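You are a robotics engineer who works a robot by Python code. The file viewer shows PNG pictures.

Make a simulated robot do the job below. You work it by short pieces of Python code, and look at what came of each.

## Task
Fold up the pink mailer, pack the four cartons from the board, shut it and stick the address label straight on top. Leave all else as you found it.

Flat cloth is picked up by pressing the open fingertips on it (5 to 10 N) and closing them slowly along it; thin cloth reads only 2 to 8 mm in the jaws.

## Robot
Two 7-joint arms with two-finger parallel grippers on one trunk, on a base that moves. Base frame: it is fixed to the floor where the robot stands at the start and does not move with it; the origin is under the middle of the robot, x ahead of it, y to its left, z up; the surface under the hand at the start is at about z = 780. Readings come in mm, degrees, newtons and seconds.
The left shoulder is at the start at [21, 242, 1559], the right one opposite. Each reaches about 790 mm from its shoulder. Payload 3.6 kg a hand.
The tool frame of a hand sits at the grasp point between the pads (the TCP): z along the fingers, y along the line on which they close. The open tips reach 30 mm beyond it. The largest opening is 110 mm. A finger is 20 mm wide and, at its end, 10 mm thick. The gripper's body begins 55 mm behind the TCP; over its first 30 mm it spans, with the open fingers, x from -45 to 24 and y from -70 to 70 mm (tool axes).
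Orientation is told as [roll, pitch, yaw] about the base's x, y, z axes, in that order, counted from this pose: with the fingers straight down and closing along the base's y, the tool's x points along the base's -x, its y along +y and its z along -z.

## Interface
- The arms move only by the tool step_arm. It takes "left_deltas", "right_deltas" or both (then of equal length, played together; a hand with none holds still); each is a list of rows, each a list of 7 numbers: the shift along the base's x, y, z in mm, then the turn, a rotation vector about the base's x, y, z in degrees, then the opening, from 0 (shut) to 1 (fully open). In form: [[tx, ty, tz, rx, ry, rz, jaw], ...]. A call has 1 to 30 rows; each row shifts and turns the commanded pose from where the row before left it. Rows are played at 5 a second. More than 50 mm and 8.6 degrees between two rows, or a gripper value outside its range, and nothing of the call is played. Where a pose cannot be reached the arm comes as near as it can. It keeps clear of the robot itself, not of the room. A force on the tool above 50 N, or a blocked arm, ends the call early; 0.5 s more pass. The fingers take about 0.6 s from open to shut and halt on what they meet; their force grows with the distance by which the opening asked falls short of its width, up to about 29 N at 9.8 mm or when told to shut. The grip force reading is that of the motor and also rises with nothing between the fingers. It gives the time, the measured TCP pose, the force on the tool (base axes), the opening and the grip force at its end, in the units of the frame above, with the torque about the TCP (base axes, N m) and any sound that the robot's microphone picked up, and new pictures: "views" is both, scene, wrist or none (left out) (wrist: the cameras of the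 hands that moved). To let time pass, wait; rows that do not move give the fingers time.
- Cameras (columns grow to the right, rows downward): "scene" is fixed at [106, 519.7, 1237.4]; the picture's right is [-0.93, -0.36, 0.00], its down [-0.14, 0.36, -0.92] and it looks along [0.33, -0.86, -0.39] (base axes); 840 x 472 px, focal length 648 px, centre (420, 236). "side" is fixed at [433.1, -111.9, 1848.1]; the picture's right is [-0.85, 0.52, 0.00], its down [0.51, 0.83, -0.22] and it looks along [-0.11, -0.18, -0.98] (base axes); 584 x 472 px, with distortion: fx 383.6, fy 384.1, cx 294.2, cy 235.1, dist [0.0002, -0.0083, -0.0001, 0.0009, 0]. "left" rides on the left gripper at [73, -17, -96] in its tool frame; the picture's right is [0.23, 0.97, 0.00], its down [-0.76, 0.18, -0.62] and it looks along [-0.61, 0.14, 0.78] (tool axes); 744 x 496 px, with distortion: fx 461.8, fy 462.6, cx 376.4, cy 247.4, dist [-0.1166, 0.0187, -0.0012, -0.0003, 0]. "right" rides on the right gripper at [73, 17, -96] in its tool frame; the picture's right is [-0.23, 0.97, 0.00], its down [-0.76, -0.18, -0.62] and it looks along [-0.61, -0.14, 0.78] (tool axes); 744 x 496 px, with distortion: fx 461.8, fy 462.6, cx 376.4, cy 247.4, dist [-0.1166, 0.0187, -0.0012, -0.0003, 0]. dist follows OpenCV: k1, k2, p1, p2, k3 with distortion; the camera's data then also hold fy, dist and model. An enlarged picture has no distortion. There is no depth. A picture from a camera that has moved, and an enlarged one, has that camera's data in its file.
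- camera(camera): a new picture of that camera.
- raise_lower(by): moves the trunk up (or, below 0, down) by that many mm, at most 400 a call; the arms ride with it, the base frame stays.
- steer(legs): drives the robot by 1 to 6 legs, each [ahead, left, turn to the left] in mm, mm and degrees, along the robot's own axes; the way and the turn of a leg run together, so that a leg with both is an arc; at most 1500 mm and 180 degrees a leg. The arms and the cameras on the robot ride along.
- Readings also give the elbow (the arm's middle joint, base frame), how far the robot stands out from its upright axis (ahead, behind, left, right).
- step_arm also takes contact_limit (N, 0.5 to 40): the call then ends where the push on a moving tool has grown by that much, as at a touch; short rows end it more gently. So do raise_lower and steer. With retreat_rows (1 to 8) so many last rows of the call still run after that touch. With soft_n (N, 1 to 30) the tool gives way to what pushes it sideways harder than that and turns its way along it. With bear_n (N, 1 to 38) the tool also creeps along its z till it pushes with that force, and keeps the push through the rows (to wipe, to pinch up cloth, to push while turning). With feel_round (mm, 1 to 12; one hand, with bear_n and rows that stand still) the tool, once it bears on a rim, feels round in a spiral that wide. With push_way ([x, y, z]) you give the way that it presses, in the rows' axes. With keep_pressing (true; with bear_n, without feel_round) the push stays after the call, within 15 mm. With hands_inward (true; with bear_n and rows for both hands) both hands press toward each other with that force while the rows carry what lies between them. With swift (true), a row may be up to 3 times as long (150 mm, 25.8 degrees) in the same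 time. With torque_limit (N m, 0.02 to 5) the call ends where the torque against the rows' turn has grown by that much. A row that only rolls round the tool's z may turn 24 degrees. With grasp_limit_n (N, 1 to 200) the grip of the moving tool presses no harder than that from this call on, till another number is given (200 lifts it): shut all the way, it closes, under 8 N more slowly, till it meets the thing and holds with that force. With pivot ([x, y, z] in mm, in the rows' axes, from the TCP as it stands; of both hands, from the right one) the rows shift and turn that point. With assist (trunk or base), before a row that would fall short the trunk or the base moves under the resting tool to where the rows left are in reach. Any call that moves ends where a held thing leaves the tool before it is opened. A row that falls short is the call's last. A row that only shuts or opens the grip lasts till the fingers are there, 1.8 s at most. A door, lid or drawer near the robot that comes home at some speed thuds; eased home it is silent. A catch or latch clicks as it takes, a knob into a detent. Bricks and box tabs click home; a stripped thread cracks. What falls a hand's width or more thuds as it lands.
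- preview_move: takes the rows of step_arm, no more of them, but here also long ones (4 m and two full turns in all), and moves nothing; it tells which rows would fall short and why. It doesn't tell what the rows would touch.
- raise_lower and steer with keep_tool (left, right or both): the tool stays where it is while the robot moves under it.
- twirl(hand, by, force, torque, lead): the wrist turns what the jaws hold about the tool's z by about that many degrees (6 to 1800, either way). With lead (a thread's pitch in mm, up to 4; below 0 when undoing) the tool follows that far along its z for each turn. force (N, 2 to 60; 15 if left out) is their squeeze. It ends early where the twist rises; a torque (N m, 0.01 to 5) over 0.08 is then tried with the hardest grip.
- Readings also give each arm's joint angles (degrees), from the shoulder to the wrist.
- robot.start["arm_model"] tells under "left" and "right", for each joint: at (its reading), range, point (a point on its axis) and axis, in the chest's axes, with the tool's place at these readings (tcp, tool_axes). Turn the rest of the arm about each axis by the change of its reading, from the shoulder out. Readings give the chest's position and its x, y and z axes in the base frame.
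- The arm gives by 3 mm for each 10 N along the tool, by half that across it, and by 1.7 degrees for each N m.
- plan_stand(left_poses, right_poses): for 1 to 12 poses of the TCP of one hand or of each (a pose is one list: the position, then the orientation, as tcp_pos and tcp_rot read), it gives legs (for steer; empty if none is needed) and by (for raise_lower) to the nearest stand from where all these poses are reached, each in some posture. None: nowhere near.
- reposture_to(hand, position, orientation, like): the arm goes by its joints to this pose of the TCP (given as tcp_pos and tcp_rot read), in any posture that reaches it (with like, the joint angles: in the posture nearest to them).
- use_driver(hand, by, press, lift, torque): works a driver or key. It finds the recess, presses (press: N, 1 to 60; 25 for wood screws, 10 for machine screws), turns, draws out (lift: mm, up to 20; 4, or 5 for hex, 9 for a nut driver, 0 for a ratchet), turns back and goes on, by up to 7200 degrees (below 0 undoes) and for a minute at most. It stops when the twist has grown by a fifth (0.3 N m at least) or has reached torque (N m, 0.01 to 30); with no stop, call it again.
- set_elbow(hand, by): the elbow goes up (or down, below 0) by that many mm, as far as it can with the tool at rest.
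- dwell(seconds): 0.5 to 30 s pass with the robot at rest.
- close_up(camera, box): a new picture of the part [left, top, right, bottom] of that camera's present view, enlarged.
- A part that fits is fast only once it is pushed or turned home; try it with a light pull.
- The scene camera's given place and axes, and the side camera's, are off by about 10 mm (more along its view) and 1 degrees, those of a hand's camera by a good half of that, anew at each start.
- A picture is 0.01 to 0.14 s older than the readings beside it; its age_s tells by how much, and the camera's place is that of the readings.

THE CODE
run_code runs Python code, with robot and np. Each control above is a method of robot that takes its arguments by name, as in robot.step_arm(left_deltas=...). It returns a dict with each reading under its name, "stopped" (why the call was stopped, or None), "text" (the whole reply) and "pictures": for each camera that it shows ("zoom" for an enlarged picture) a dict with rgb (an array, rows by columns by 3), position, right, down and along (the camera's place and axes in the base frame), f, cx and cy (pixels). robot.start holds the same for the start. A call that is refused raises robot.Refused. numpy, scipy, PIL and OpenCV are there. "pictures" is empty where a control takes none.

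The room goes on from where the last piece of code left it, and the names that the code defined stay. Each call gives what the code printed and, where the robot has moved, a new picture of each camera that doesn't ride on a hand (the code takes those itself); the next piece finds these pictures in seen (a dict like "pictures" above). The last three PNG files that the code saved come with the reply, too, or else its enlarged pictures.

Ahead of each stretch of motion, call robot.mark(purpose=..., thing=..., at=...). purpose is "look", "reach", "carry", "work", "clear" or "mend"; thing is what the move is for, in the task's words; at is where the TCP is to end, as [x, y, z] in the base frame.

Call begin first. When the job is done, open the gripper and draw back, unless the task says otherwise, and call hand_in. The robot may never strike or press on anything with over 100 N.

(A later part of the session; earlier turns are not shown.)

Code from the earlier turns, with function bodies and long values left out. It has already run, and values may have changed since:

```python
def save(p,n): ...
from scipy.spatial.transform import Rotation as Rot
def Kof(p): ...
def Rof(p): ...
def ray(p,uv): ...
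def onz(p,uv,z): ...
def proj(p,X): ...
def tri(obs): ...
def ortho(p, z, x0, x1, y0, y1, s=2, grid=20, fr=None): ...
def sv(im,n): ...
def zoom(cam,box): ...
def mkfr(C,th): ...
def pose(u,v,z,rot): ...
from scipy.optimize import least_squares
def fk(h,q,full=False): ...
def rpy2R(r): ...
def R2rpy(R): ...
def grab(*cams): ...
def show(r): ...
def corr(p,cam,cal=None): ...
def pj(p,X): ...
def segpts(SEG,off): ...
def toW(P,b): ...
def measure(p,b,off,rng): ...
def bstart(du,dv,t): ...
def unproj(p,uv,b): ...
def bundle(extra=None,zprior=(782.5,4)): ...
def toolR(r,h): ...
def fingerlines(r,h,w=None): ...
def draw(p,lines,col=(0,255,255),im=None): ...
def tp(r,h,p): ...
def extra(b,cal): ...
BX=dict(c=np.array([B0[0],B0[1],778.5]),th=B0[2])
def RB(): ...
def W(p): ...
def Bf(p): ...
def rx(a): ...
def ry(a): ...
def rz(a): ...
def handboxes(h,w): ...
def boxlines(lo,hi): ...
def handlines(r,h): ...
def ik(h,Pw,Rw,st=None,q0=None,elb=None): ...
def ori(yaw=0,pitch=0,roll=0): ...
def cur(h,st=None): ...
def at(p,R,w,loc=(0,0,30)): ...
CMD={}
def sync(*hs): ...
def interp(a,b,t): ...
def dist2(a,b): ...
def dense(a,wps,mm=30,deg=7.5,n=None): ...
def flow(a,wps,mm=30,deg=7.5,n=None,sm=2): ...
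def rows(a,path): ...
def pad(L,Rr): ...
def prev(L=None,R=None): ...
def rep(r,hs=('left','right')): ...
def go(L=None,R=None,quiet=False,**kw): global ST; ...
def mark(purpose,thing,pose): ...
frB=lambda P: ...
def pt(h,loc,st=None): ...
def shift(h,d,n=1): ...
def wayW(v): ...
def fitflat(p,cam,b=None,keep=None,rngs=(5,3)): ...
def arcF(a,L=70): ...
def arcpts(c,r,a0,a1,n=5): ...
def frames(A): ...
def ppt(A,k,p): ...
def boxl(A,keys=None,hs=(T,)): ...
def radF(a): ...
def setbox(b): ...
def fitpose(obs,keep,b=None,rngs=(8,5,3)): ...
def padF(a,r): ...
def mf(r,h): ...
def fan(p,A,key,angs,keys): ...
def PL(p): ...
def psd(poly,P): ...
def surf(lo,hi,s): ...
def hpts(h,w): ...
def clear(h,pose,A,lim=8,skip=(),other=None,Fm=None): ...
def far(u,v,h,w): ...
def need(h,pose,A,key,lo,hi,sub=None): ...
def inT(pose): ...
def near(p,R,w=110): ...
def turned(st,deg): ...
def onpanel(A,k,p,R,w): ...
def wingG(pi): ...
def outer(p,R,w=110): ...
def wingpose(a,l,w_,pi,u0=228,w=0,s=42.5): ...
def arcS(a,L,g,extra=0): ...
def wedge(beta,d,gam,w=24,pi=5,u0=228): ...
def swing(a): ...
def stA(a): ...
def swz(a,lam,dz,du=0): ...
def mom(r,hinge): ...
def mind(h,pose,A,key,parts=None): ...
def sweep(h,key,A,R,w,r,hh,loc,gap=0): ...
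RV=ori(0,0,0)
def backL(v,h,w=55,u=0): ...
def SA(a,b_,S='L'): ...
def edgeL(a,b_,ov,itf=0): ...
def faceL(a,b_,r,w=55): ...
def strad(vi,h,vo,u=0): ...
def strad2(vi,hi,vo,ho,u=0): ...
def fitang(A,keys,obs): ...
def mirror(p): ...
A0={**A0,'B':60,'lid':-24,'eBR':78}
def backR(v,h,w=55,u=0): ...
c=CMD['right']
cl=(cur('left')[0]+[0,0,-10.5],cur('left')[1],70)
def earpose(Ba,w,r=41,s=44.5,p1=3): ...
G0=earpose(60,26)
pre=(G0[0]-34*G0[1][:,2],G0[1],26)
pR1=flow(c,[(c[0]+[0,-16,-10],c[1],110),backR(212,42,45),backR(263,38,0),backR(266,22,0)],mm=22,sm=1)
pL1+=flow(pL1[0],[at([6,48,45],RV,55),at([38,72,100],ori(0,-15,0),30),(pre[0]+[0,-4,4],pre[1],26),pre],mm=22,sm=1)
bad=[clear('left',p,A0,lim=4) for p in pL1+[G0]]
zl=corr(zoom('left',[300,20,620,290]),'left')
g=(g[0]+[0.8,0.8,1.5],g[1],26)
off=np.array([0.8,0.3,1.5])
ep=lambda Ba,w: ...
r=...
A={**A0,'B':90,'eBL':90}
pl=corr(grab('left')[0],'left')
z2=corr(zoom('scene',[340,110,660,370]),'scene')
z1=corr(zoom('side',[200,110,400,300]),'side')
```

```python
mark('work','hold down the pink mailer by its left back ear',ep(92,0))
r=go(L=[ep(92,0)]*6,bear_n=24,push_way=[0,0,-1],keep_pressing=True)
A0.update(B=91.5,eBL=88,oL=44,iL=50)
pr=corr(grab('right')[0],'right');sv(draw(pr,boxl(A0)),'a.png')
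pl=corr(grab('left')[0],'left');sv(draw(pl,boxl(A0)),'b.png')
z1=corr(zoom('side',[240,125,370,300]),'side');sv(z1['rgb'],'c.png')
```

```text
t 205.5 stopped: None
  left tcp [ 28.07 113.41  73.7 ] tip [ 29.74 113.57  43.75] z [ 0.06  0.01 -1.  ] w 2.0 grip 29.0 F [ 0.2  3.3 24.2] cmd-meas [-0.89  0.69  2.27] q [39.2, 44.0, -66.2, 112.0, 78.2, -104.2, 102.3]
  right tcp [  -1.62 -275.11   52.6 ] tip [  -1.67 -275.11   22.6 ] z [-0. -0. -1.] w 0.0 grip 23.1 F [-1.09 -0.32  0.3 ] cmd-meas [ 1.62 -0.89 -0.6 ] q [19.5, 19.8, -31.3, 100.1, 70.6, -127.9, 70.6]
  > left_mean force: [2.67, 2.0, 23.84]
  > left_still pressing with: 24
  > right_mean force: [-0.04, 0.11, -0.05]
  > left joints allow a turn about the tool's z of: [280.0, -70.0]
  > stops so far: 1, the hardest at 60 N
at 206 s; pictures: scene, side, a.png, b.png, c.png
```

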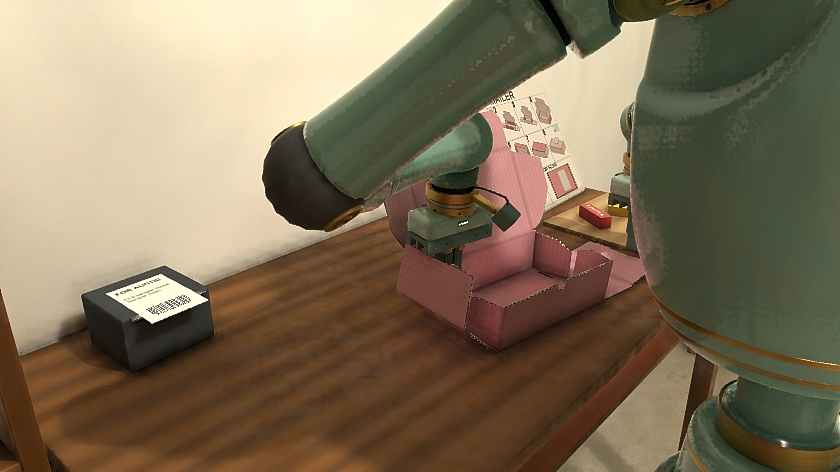

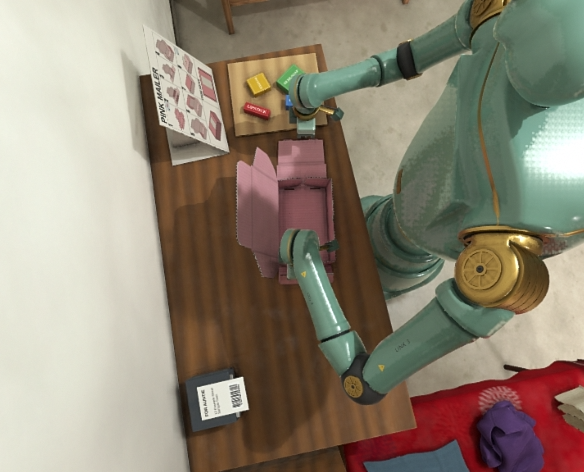

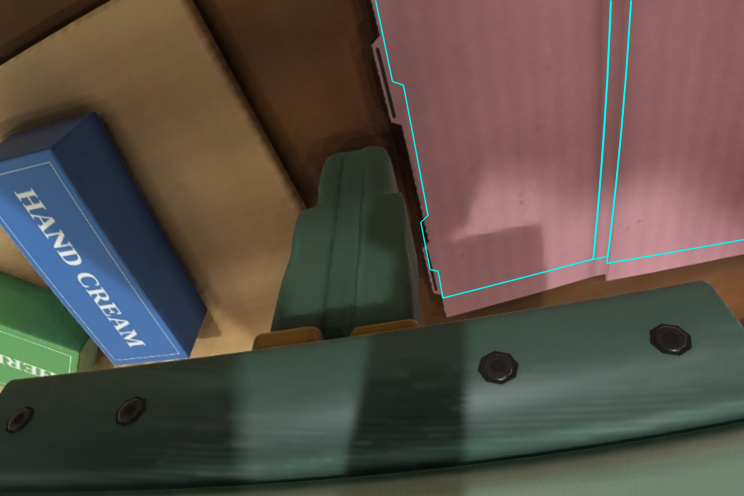

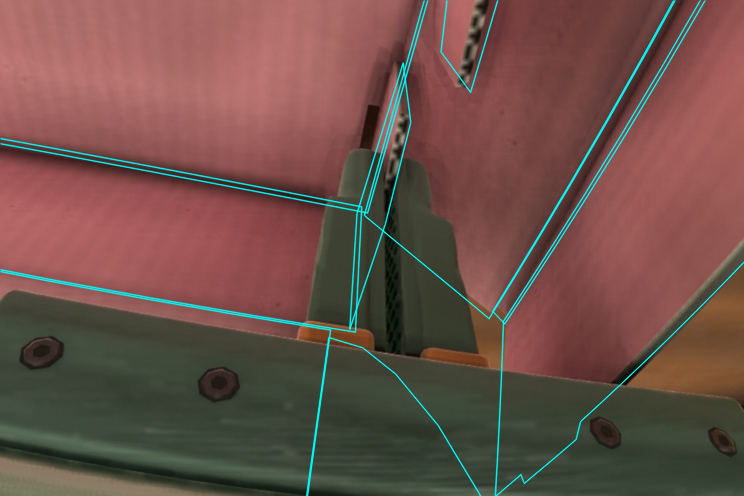

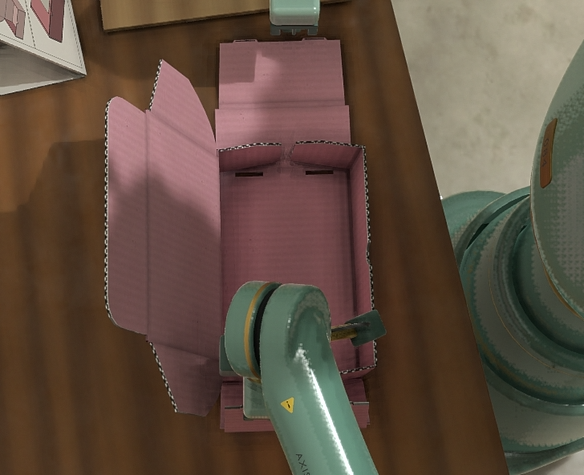

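```python
def fitall(A,keys,obs,apply=True):
    c0,t0=BX['c'].copy(),BX['th']
    def f(y):
        BX['c']=np.array([y[0],y[1],779.3]);BX['th']=y[2]
        B_={**A,**dict(zip(keys,y[3:]))}
        return np.concatenate([(pj(p,W(ppt(B_,k,X)))[0]-uv)*np.linalg.norm(W(ppt(B_,k,X))-p['position'])/p['f'] for p,k,X,uv in obs])
    s=least_squares(f,[c0[0],c0[1],t0]+[A.get(k,0) for k in keys],loss='soft_l1');BX['c'],BX['th']=c0,t0
    print('shift',Bf([s.x[0],s.x[1],779.3]).round(1),'turn',round(s.x[2]-t0,2),dict(zip(keys,s.x[3:].round(1))),'res mm',s.fun.round(1))
    if apply: setbox(s.x[:3])
    return {**A,**{k:float(v) for k,v in zip(keys,s.x[3:])}}
obs=[(z1,'floor',[37.5,-109.5,3],(249,174.5)),(z1,'floor',[-37.5,-109.5,3],(319,172.5)),(z1,'oR',[73,-185.5,3],(216,110)),(z1,'oR',[-73,-185.5,3],(348,106)),(z1,'iR',[66,-259,3],(220,43)),(z1,'iR',[-66,-259,3],(341,40)),
(z1,'F',[-140.8,-113,1.5],(365,147)),(z1,'F',[-140.8,113,1.5],(376,366)),(z1,'B',[140.5,-113,1.5],(219,151)),(z1,'oL',[73,185.5,0],(221,431)),(z1,'oL',[-73,185.5,0],(369,428)),(z1,'lid',[280.3,-105,3],(148,111)),(z1,'lid',[280.3,105,3],(146,335)),
(z1,'eBR',[122.8,-179.7,1.5],(281,146)),(z1,'eFR',[-122.8,-179.7,1.5],(295,145)),
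(pr,'iR',[66,-259,3],(446,317)),(pr,'oR',[73,-185.5,3],(607,280)),(pr,'iR',[-26,-262,3],(392,122)),(pr,'iR',[-49,-262,3],(372,46))]
A0=fitall(A0,['F','B','lid','iR','oL','eBR','eFR'],obs)
sv(draw(pr,boxl(A0)),'a.png');sv(draw(pl,boxl(A0)),'b.png');sv(draw(z1,boxl(A0)),'c.png');print(A0,pt('right',(0,10,30)),pt('left',(0,0,30)))
```

```text
shift [ 3.2 -0.   0. ] turn 1.75 {'F': np.float64(82.5), 'B': np.float64(92.9), 'lid': np.float64(-28.7), 'iR': np.float64(8.2), 'oL': np.float64(41.4), 'eBR': np.float64(81.3), 'eFR': np.float64(84.7)} res mm [ 0.1 -0.4 -0.2 -0.3 -1.5 -1.3  0.5 -0.9 -0.8 -0.6 -1.3 -0.9 -0.8 -1.5 -0.1  0.5 -0.4 -1.6 -1.3  0.7  0.  -0.6 -1.6 -1.4  1.3  5.7  1.2 -0.2  1.3
  0.   2.  -0.8  1.2 -1.5  1.6 -1.7  2.1 -1.2]
{'B': 92.94326428728019, 'lid': -28.69870129207266, 'wL': 8, 'eBL': 88, 'eBR': 81.2724006494561, 'F': 82.48836589104317, 'eFL': 80, 'eFR': 84.7043432989337, 'oL': 41.38684524967493, 'sL': 10, 'iL': 50, 'sR': 2, 'iR': 8.19182021526763} [ -13.01 -264.8    22.6 ] [ 29.97 112.75  43.75]
at 206 s; pictures: a.png, b.png, c.png
```

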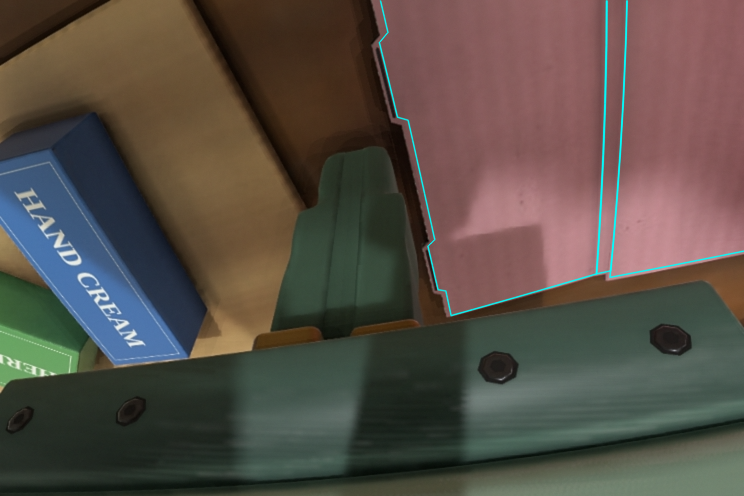

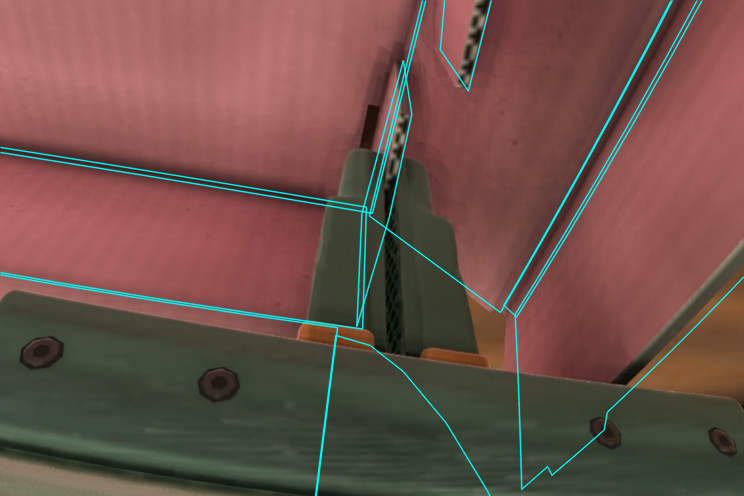

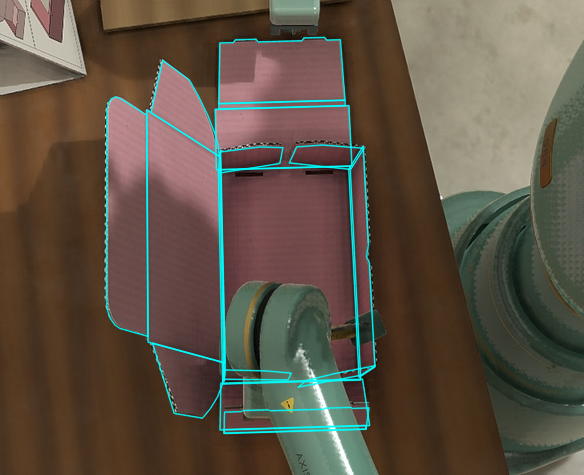

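```python
def rock(p,d):
    "turn a pose about the back crease, d>0 inward"
    Rr=Rot.from_rotvec(np.radians([0,-d,0])).as_matrix();h0=np.array([71,0,1.5]);return (h0+Rr@(p[0]-h0),Rr@p[1],p[2])
m=cur('left');CMD['left']=(m[0]+[0,0,-7.2],m[1],0);LG=(m[0].copy(),m[1].copy(),0)
p=rock(LG,-4.5);p=(p[0]+[0,0,-2.6],p[1],0);print(p[0]-LG[0])
mark('work','back wall of the pink mailer',p)
r=go(L=dense(CMD['left'],[p],n=2)+[p]*2,bear_n=8,push_way=[0,0,-1],keep_pressing=True)
sync('right');CMD['right']=(*CMD['right'][:2],0)
path=dense(CMD['right'],[backR(265,14,0,u=4),backR(263,4,0,u=4)],mm=12)
mark('reach','right side wall of the pink mailer',path[-1]);r=go(R=path,contact_limit=4,views='wrist');print(pt('right',(0,10,30)))
A0['B']=88.3
pr=corr(r['pictures']['right'],'right');sv(draw(pr,boxl(A0)),'a.png')
z1=corr(zoom('side',[240,125,370,300]),'side');sv(draw(z1,boxl(A0)),'c.png')
z2=corr(zoom('scene',[510,220,650,310]),'scene');sv(z2['rgb'],'b.png')
```

```text
[ 5.8  -0.    0.53]
t 206.6 stopped: None
  left tcp [ 32.07 113.08  76.6 ] tip [ 31.87 113.19  46.6 ] z [-0.01  0.   -1.  ] w 2.0 grip 29.5 F [-1.92  0.74  9.  ] cmd-meas [ 2.01 -0.44 -2.37] q [41.1, 43.3, -65.9, 109.4, 83.8, -105.6, 101.1]
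  right tcp [ -12.84 -274.9    52.9 ] tip [ -12.89 -274.9    22.9 ] z [-0.  0. -1.] w 0.0 grip 22.1 F [0.4  0.11 0.2 ] cmd-meas [ 1.18 -0.83 -0.9 ] q [19.5, 19.8, -31.2, 100.2, 70.6, -128.0, 70.7]
  > left_mean force: [-0.31, 0.35, 7.53]
  > left_still pressing with: 8
  > right_mean force: [-0.11, -0.04, 0.29]
  > left joints allow a turn about the tool's z of: [270.0, -70.0]
  > stops so far: 1, the hardest at 60 N
t 208.2 stopped: None
  left tcp [ 31.97 113.25  76.6 ] tip [ 31.82 113.36  46.6 ] z [-0.01  0.   -1.  ] w 2.0 grip 28.7 F [-0.79  0.58  7.7 ] cmd-meas [ 2.11 -0.61 -2.37] q [41.0, 43.5, -65.9, 109.6, 83.7, -105.4, 101.0]
  right tcp [   4.2  -272.05   34.3 ] tip [   4.2  -272.21    4.3 ] z [ 0.   -0.01 -1.  ] w 0.0 grip 22.3 F [-0.38 -0.34  0.5 ] cmd-meas [-0.2  -0.95 -0.3 ] q [21.9, 18.3, -32.9, 93.4, 66.2, -121.6, 64.0]
  > left_still pressing with: 8
  > right joints allow a turn about the tool's z of: [120.0, -240.0]
  > stops so far: 1, the hardest at 60 N
[   4.18 -262.21    4.25]
at 208 s; pictures: scene, side, a.png, c.png, b.png
```

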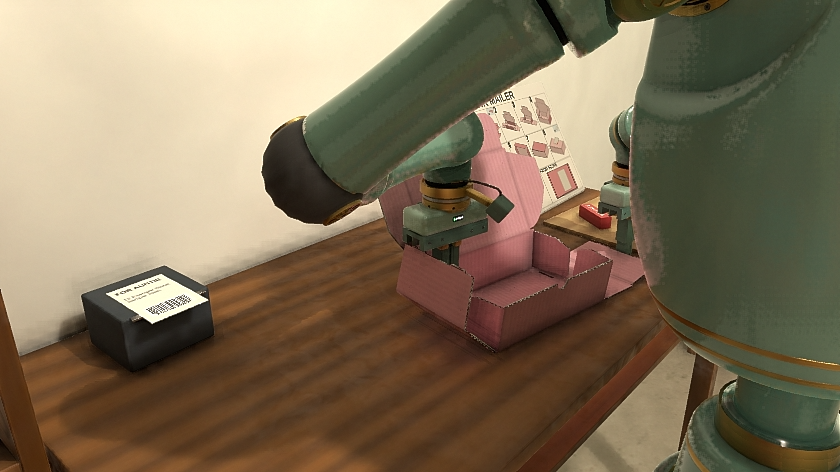

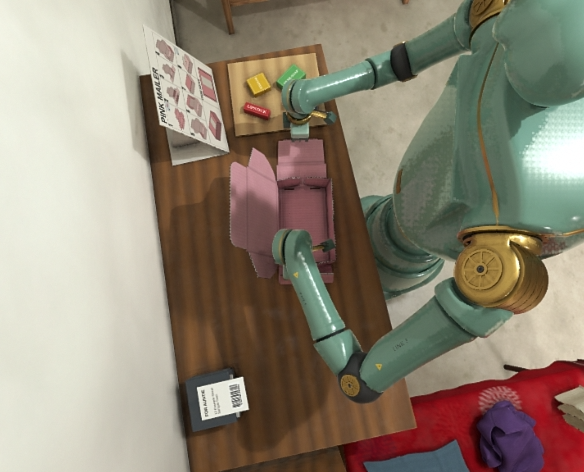

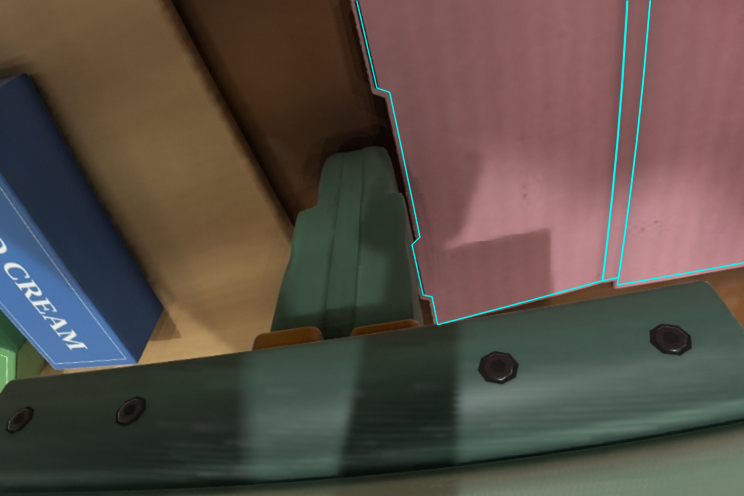

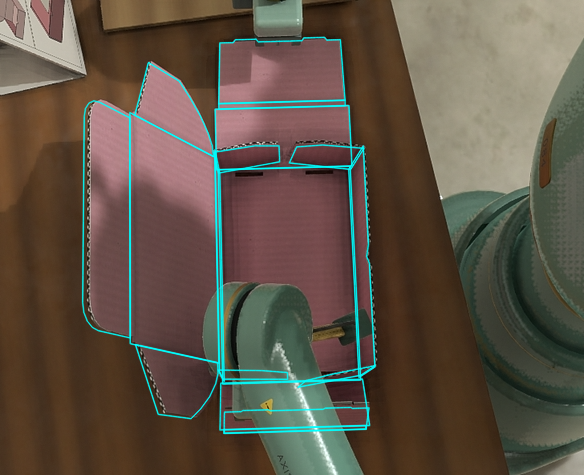

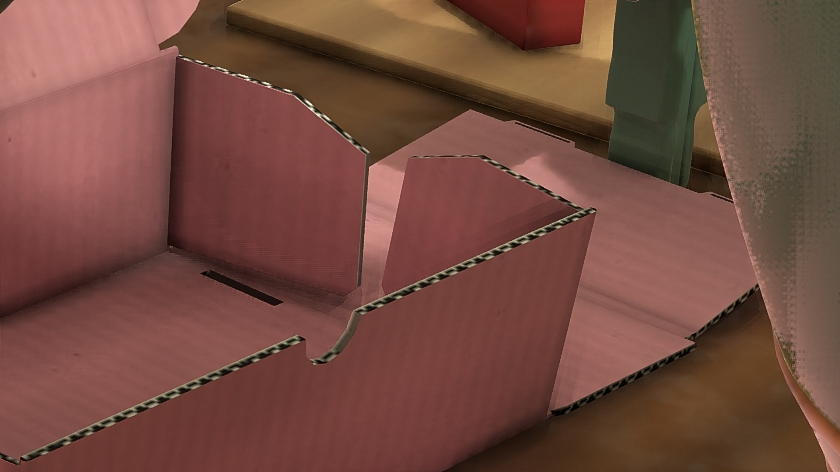

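```python
def edgeR(a,b_,ov,itf,w,u=4):
    e=ppt(SA(a,b_),'iL',[0,259,0]);return backR(e[1]-itf,e[2]-ov,w,u)
def faceR(a,b_,r,w=55,u=4):
    e=ppt(SA(a,b_),'iL',[0,192+r,0]);return backR(e[1],e[2],w,u)
sync('right');CMD['right']=(*CMD['right'][:2],0)
Q2=[edgeR(*t) for t in[(0,10,8.5,2,0),(0,16,9,2.5,0),(1,23,10,2.5,0),(3,30,11,2,0),(7,36,12,1,0),(13,40,13,0,8),(20,42,14,0,20),(28,43,15,0,32),(37,43,15,0,44),(47,43,15,0,55)]]
for p in Q2: print((p[0]+[0,p[2]/2+10,-30]).round(1),clear('right',p,A0,lim=6,other=cur('left'),skip=['oR','sR','iR']))
print(prev(R=Q2))
mark('work','right side wall of the pink mailer',Q2[-1]);r=go(R=Q2,contact_limit=12,views='wrist')
A={**A0,'oR':47,'sR':8,'iR':35,'eBR':88,'eFR':86}
pr=corr(r['pictures']['right'],'right');sv(draw(pr,boxl(A)),'a.png')
z1=corr(zoom('side',[240,125,370,300]),'side');sv(draw(z1,boxl(A)),'c.png')
z2=corr(zoom('scene',[470,170,670,360]),'scene');sv(draw(z2,boxl(A,['F','eFR','eBR','oR','sR','iR','floor'])),'b.png')
```

```text
[   4.  -256.2    3.7] [(3.7, 'tipm', 'table'), (3.7, 'tipp', 'table')]
[   4.  -254.3   10.4] []
[   4.  -251.2   20. ] []
[   4.  -246.6   31.4] []
[   4.  -239.9   45.3] []
[   4.  -230.7   60.3] []
[   4. -219.   74.] []
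[   4.  -204.8   86.9] []
[   4.  -188.    99.6] []
[   4.  -167.3  110.4] []
every row is in reach
t 214.0 stopped: None
  left tcp [ 33.95 112.42  76.5 ] tip [ 33.9  112.53  46.5 ] z [-0.  0. -1.] w 2.0 grip 29.2 F [0.59 1.38 9.4 ] cmd-meas [ 0.14  0.21 -2.27] q [40.9, 43.5, -65.9, 109.6, 83.5, -105.4, 101.1]
  right tcp [   4.76 -205.09  139.9 ] tip [   4.71 -205.15  109.9 ] z [-0. -0. -1.] w 54.5 grip 0.0 F [ 0.06 -1.12  0.6 ] cmd-meas [-0.76  0.31  0.48] q [37.7, 21.1, -48.9, 106.7, 96.8, -143.3, 102.1]
  > left_still pressing with: 8
  > right joints allow a turn about the tool's z of: [70.0, -280.0]
  > stops so far: 1, the hardest at 60 N
at 214 s; pictures: scene, side, a.png, c.png, b.png
```

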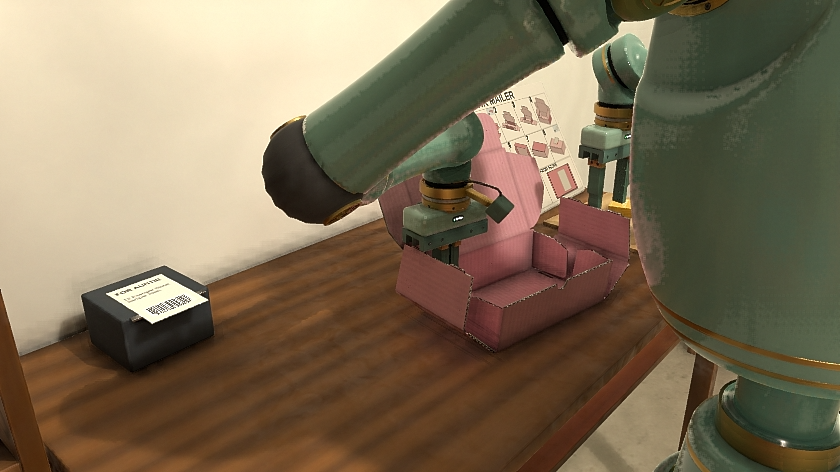

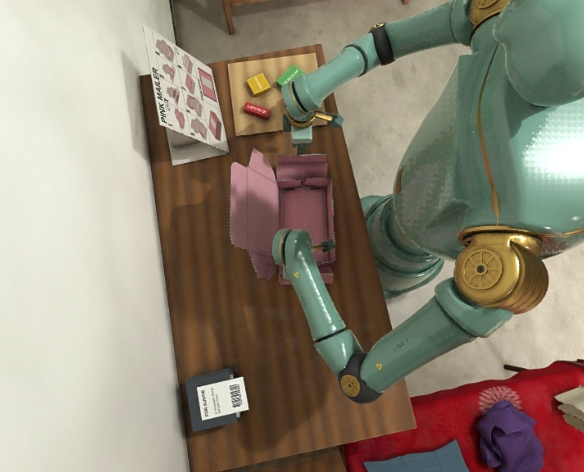

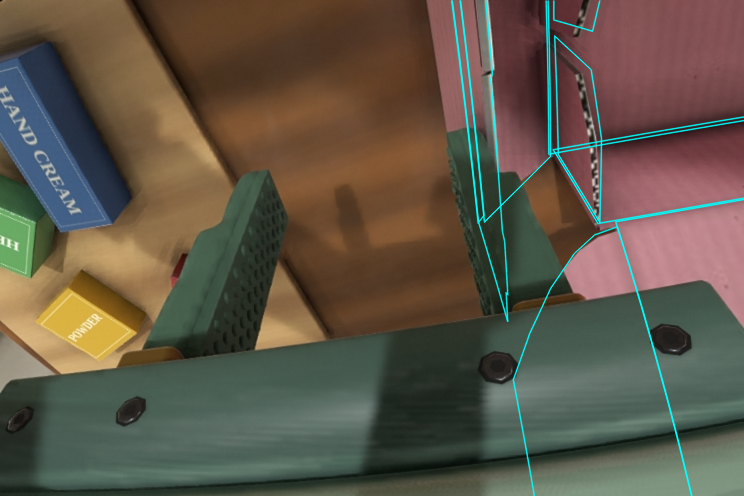

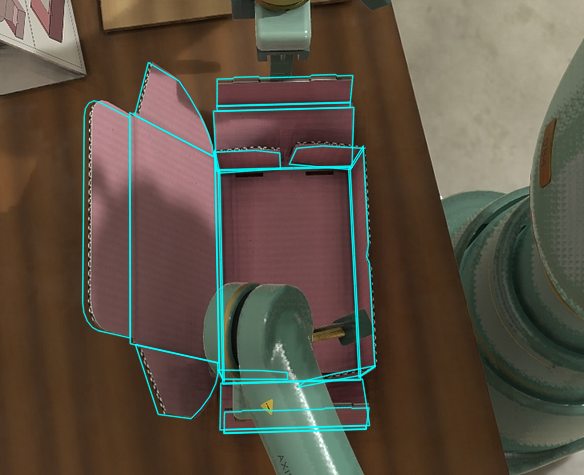

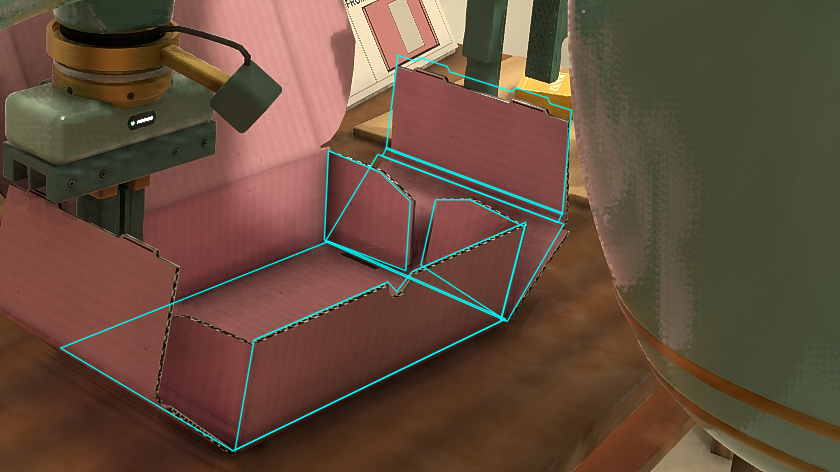

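```python
def stR(vi,hi,vo,ho,u=3): return mirror(strad2(vi,hi,vo,ho,u))
Q3=[faceR(52,48,50),faceR(61,48,49,58)]+[stR(*t) for t in[(124,113,184,108),(104,109,166,98),(88,102,152,85),(77,94,143,72),(72,88,133,63),(70,84,123,61),(69,81,117.5,61)]]
Q3=dense(CMD['right'],Q3,mm=25,deg=7)
for p in Q3: print(round(p[2]),clear('right',p,A0,lim=8,other=cur('left'),skip=['oR','sR','iR']))
t=prev(R=Q3);print(t)
if t.startswith('every'):
    mark('work','right side wall of the pink mailer',Q3[-1]);r=go(R=Q3+[Q3[-1]],contact_limit=8,views='wrist')
    print(pt('right',(0,-r['right_width']/2,30)),pt('right',(0,r['right_width']/2,30)))
    A={**A0,'oR':90,'sR':25,'iR':62,'eBR':90,'eFR':90}
    pr=corr(r['pictures']['right'],'right');sv(draw(pr,boxl(A)),'a.png')
    z2=corr(zoom('scene',[500,190,660,320]),'scene');sv(draw(z2,boxl(A,['F','eFR','eBR','oR','sR','iR','floor'])),'b.png');sv(z2['rgb'],'c.png')
```

```text
55 []
58 []
60 []
63 []
66 []
70 []
66 []
58 [(2.4, 'tipm', 'eBR'), (5.4, 'tipm', 'eFR')]
52 [(0.6, 'tipm', 'eBR'), (4.5, 'tipm', 'eFR')]
every row is in reach
t 219.3 stopped: None
  left tcp [ 34.06 112.02  76.5 ] tip [ 33.96 112.13  46.5 ] z [-0.  0. -1.] w 2.0 grip 28.6 F [-0.1   2.59  8.  ] cmd-meas [ 0.03  0.61 -2.27] q [41.1, 43.4, -66.0, 109.5, 83.8, -105.7, 101.4]
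  right tcp [   1.83 -103.71   98.7 ] tip [  1.85 -92.18  71.  ] z [ 0.    0.38 -0.92] w 53.3 grip 1.5 F [-0.42 -0.47  2.9 ] cmd-meas [ 1.17 -0.97  0.03] q [27.7, 11.6, -43.3, 99.0, 80.6, -114.0, 77.6]
  > left_still pressing with: 8
  > right joints allow a turn about the tool's z of: [100.0, -250.0]
  > stops so far: 1, the hardest at 60 N
[   1.68 -116.79   60.76] [  2.03 -67.58  81.25]
at 219 s; pictures: scene, side, a.png, b.png, c.png
```

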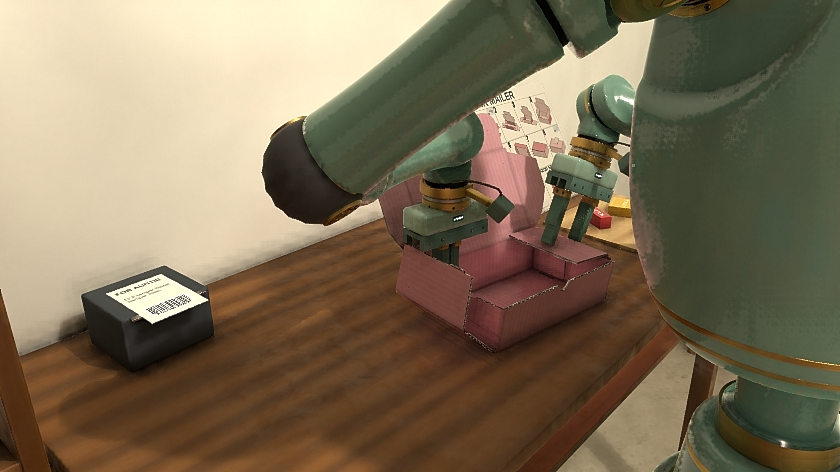

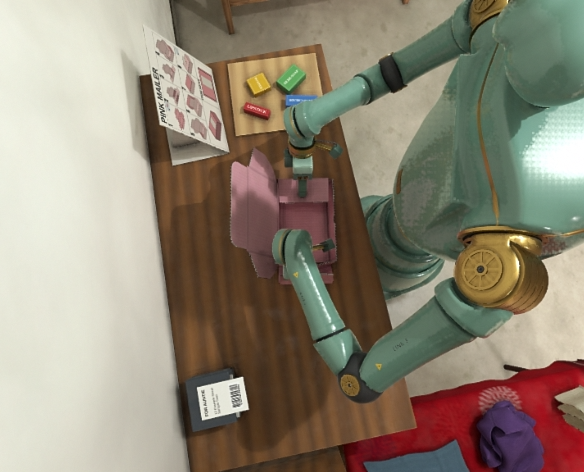

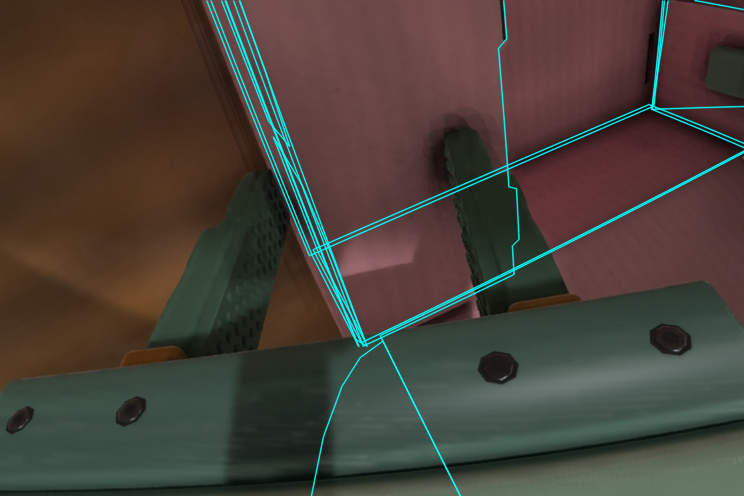

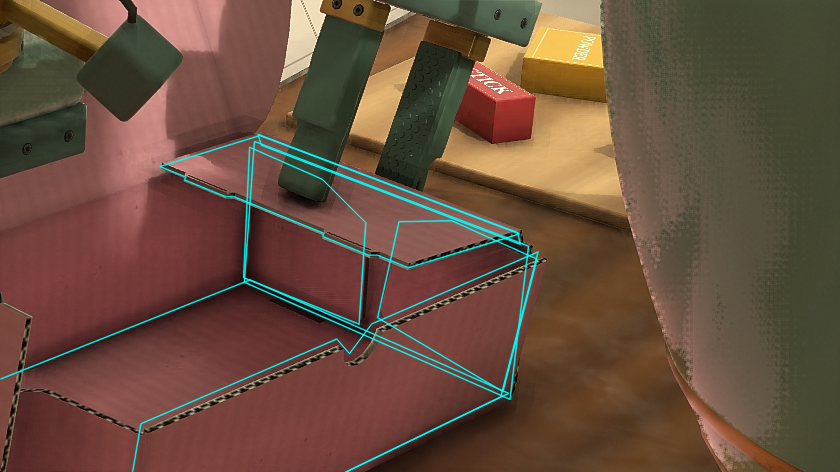

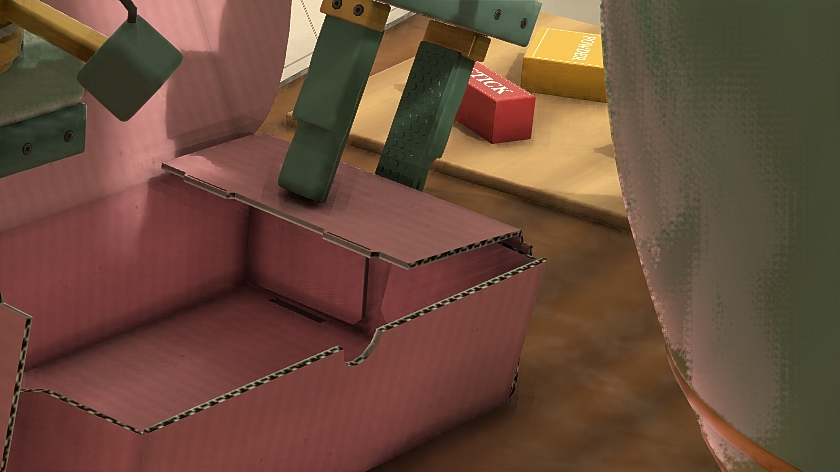

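```python
def tipon(th,rho,s):
    C=np.array([-116+6.5*np.sin(np.radians(s)),71+6.5*np.cos(np.radians(s))]);t=np.radians(th)
    return C+rho*np.array([np.sin(t),np.cos(t)])+1.5*np.array([-np.cos(t),np.sin(t)])
Q4=[]
for th,rho,s,g in[(98,46,28,17),(110,47,33,11),(122,48.5,38,5),(134,50,44,1),(145,51.5,50,0),(154,53,55,0)]:
    v,h=tipon(th,rho,s);vi=-v;ho=h-(117.2-vi)*np.tan(np.radians(g));Q4.append(stR(vi,h,117.2,ho,u=2));print(th,round(vi,1),round(h,1),round(ho,1),round(Q4[-1][2],1))
sync('right');CMD['right']=(*CMD['right'][:2],52.5)
t=prev(R=Q4);print(t)
if t.startswith('every'):
    mark('work','inner wall of the right side of the pink mailer',Q4[-1]);r=go(R=Q4+[Q4[-1]],contact_limit=14,views='wrist')
    print(pt('right',(0,-r['right_width']/2,30)),pt('right',(0,r['right_width']/2,30)))
    A={**A0,'oR':90,'sR':55,'iR':99,'eBR':90,'eFR':90}
    pr=corr(r['pictures']['right'],'right');sv(draw(pr,boxl(A)),'a.png')
    z2=corr(zoom('scene',[500,190,660,320]),'scene');sv(draw(z2,boxl(A,['F','eFR','eBR','oR','sR','iR','floor'])),'b.png');sv(z2['rgb'],'c.png')
```

```text
98 67.2 71.8 56.5 52.3
110 67.8 61.8 52.2 50.3
122 70.1 51.7 47.6 47.3
134 74.5 42.0 41.3 42.7
145 80.3 33.9 33.9 36.9
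154 86.1 27.7 27.7 31.1
every row is in reach
t 221.8 stopped: None
  left tcp [ 34.   112.33  76.4 ] tip [ 33.95 112.44  46.4 ] z [-0.  0. -1.] w 2.0 grip 29.4 F [0.07 1.89 7.4 ] cmd-meas [ 0.09  0.3  -2.17] q [41.1, 43.4, -66.0, 109.6, 83.7, -105.7, 101.4]
  right tcp [   2.84 -101.86   59.  ] tip [   2.9  -101.65   29.  ] z [ 0.    0.01 -1.  ] w 31.9 grip 1.5 F [-0.85  1.47  4.7 ] cmd-meas [-0.84  0.22 -1.25] q [32.8, 5.5, -56.0, 89.3, 70.2, -124.7, 90.3]
  > left_still pressing with: 8
  > right joints allow a turn about the tool's z of: [90.0, -270.0]
  > stops so far: 1, the hardest at 60 N
[   2.88 -117.6    28.89] [  2.91 -85.7   29.11]
at 222 s; pictures: scene, side, a.png, b.png, c.png
```

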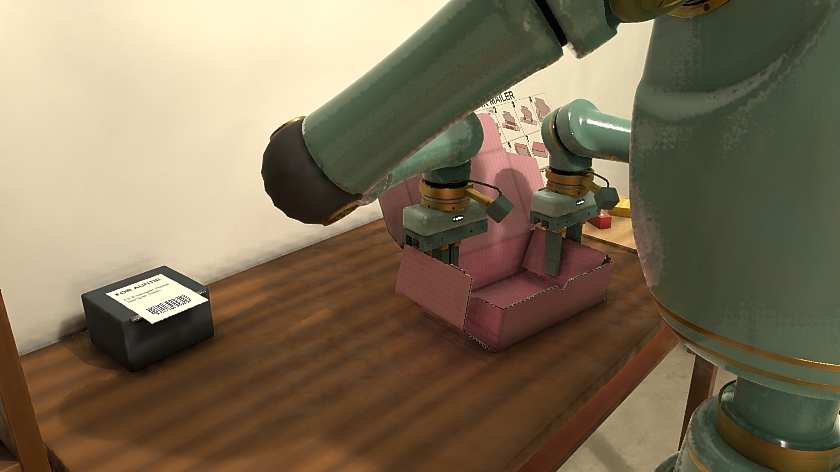

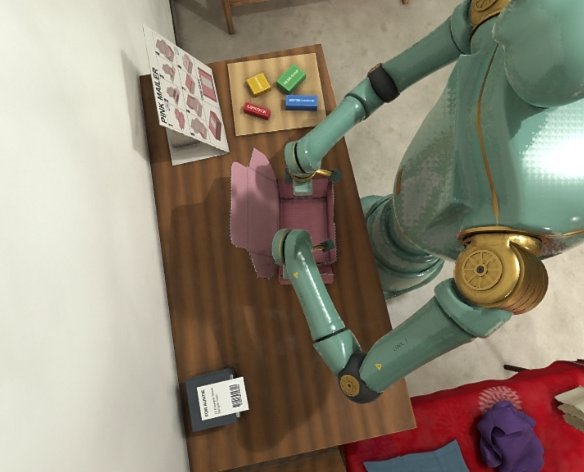

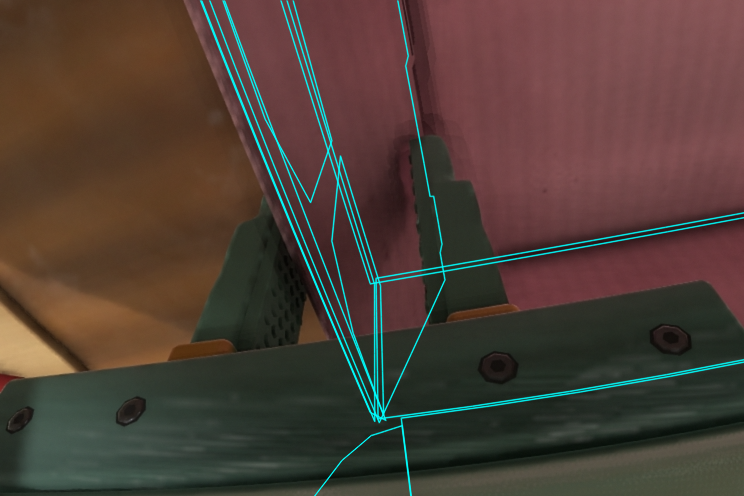

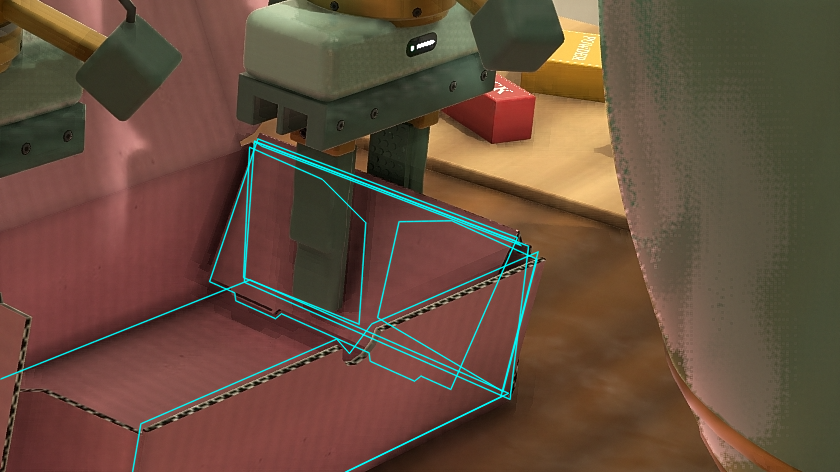

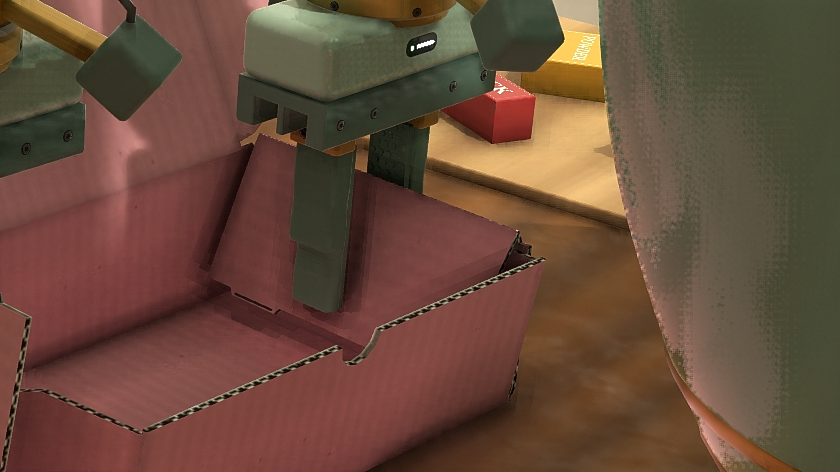

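```python
Q5=[stR(vi,h,117.3,h,u=2) for vi,h in[(92,24.5),(98,22),(103,20.5),(107,19.5),(111,19)]]
mark('work','inner wall of the right side of the pink mailer',Q5[-1]);r=go(R=Q5+[Q5[-1]]*2,contact_limit=20,views='wrist')
print(pt('right',(0,-r['right_width']/2,30)),pt('right',(0,r['right_width']/2,30)))
A={**A0,'oR':90,'sR':75,'iR':103,'eBR':90,'eFR':90}
pr=corr(r['pictures']['right'],'right');sv(pr['rgb'],'a.png')
z2=corr(zoom('scene',[500,190,660,320]),'scene');sv(draw(z2,boxl(A,['F','eFR','eBR','oR','sR','iR','floor'])),'b.png');sv(z2['rgb'],'c.png')
```

```text
t 223.6 stopped: None
  left tcp [ 33.7  112.05  76.4 ] tip [ 33.65 112.16  46.4 ] z [-0.  0. -1.] w 2.0 grip 28.9 F [-0.7   2.02  7.6 ] cmd-meas [ 0.39  0.59 -2.17] q [41.1, 43.3, -66.0, 109.5, 83.7, -105.6, 101.2]
  right tcp [   2.78 -111.     52.6 ] tip [   2.73 -110.79   22.6 ] z [-0.    0.01 -1.  ] w 11.3 grip 12.2 F [-2.14  5.34  7.9 ] cmd-meas [-0.78 -3.15 -3.6 ] q [32.5, 6.9, -55.6, 89.0, 69.8, -122.8, 88.1]
  > left_mean force: [-0.24, 1.03, 8.7]
  > left_still pressing with: 8
  > right_mean force: [0.86, 5.68, 9.61]
  > right joints allow a turn about the tool's z of: [100.0, -260.0]
  > stops so far: 1, the hardest at 60 N
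[   2.73 -116.44   22.56] [   2.73 -105.14   22.64]
at 224 s; pictures: scene, side, a.png, b.png, c.png
```

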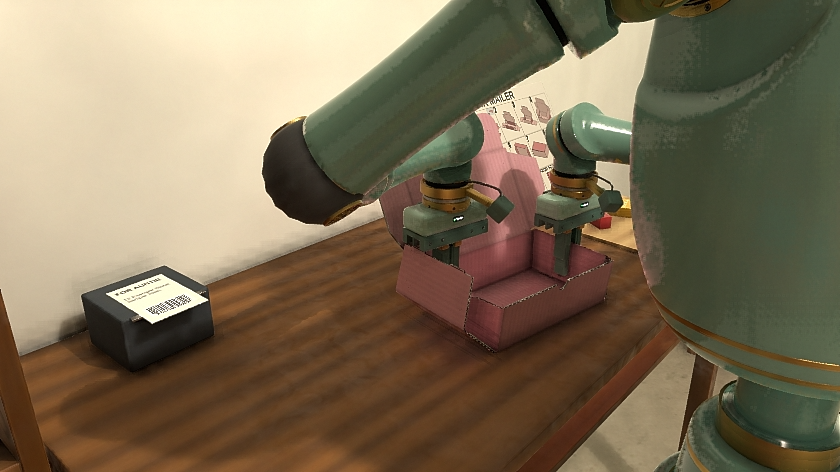

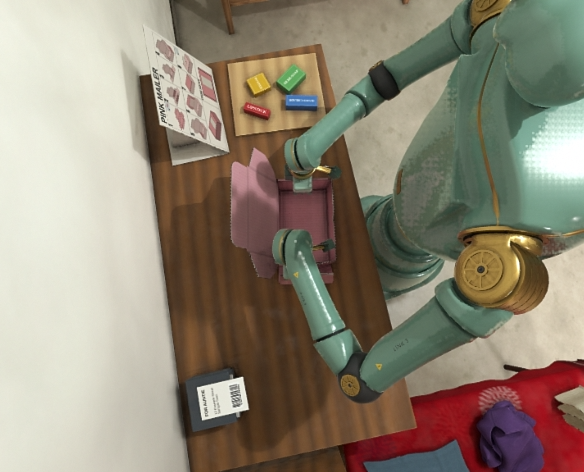

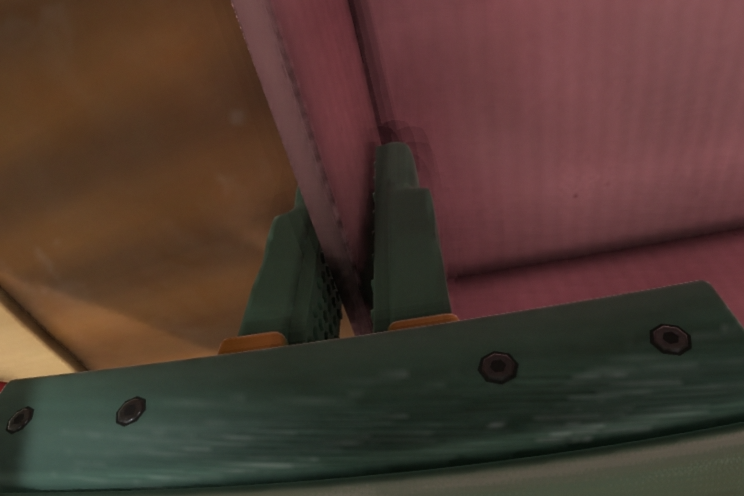

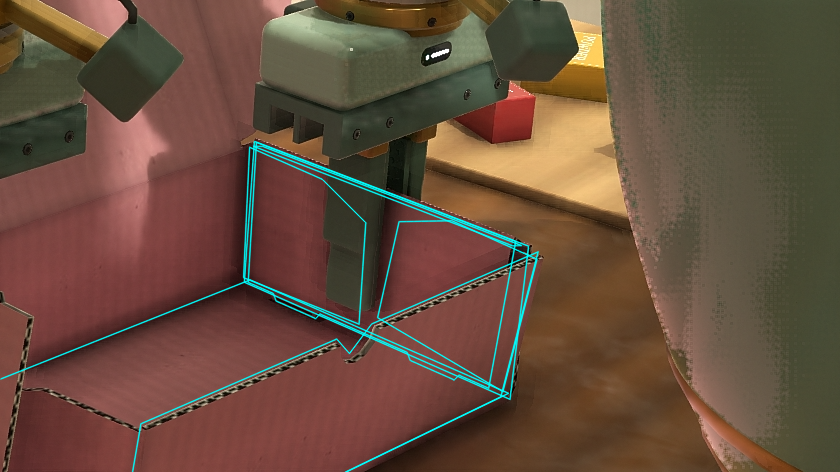

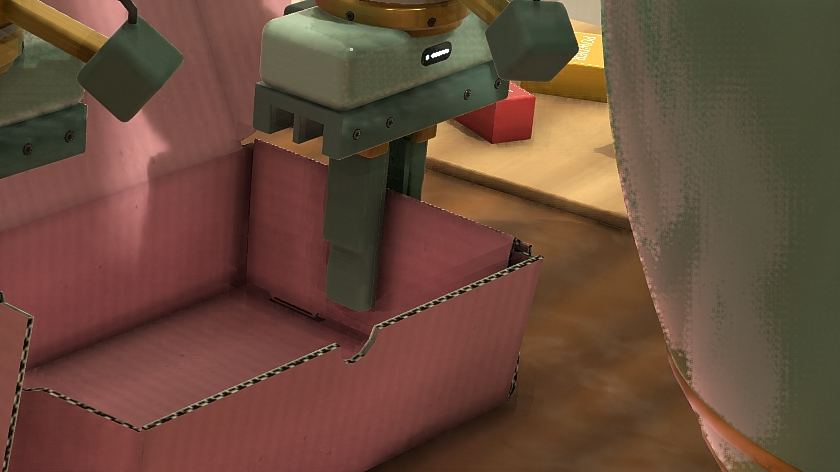

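```python
c=CMD['right'];p=(c[0]+[0,1.5,0],c[1],0)
r=go(R=[p,p,p]);
z2=corr(zoom('scene',[530,230,630,320]),'scene');sv(z2['rgb'],'a.png')
r=go(R=[p]*8,bear_n=30,push_way=[0,0,-1],views='wrist')
print(pt('right',(0,-r['right_width']/2,30)),pt('right',(0,r['right_width']/2,30)))
z2=corr(zoom('scene',[530,230,630,320]),'scene');sv(z2['rgb'],'b.png');sv(r['pictures']['right']['rgb'],'c.png')
```

```text
t 225.5 stopped: None
  left tcp [ 33.66 111.91  76.3 ] tip [ 33.61 112.02  46.3 ] z [-0.  0. -1.] w 2.0 grip 29.3 F [-0.6   1.85  8.9 ] cmd-meas [ 0.42  0.72 -2.07] q [41.0, 43.4, -66.0, 109.5, 83.6, -105.6, 101.3]
  right tcp [   3.43 -112.94   50.8 ] tip [   3.43 -113.09   20.8 ] z [-0.   -0.01 -1.  ] w 8.7 grip 9.4 F [-1.41 -1.16  9.1 ] cmd-meas [-1.43  0.29 -1.8 ] q [32.6, 6.8, -55.8, 88.8, 69.4, -123.2, 88.5]
  > left_mean force: [0.33, 1.83, 7.79]
  > left_still pressing with: 8
  > right_mean force: [-1.54, 0.14, 9.08]
  > right joints allow a turn about the tool's z of: [100.0, -260.0]
  > stops so far: 1, the hardest at 60 N
t 227.6 stopped: None
  left tcp [ 33.61 112.    76.3 ] tip [ 33.51 112.11  46.3 ] z [-0.  0. -1.] w 2.0 grip 28.6 F [0.97 0.32 9.8 ] cmd-meas [ 0.47  0.64 -2.07] q [41.1, 43.3, -66.0, 109.2, 83.7, -105.4, 100.9]
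  right tcp [   5.39 -112.74   47.9 ] tip [   5.44 -112.79   17.9 ] z [ 0. -0. -1.] w 8.6 grip 29.2 F [-4.82 -2.65 29.6 ] cmd-meas [-3.39  0.09  1.1 ] q [32.6, 6.7, -56.0, 87.8, 68.4, -121.6, 87.0]
  > left_mean force: [2.0, 0.06, 7.11]
  > left_still pressing with: 8
  > right_mean force: [-5.3, 0.35, 25.53]
  > right joints allow a turn about the tool's z of: [100.0, -260.0]
  > stops so far: 1, the hardest at 60 N
[   5.46 -117.09   17.91] [   5.43 -108.49   17.89]
at 228 s; pictures: scene, side, a.png, b.png, c.png
```

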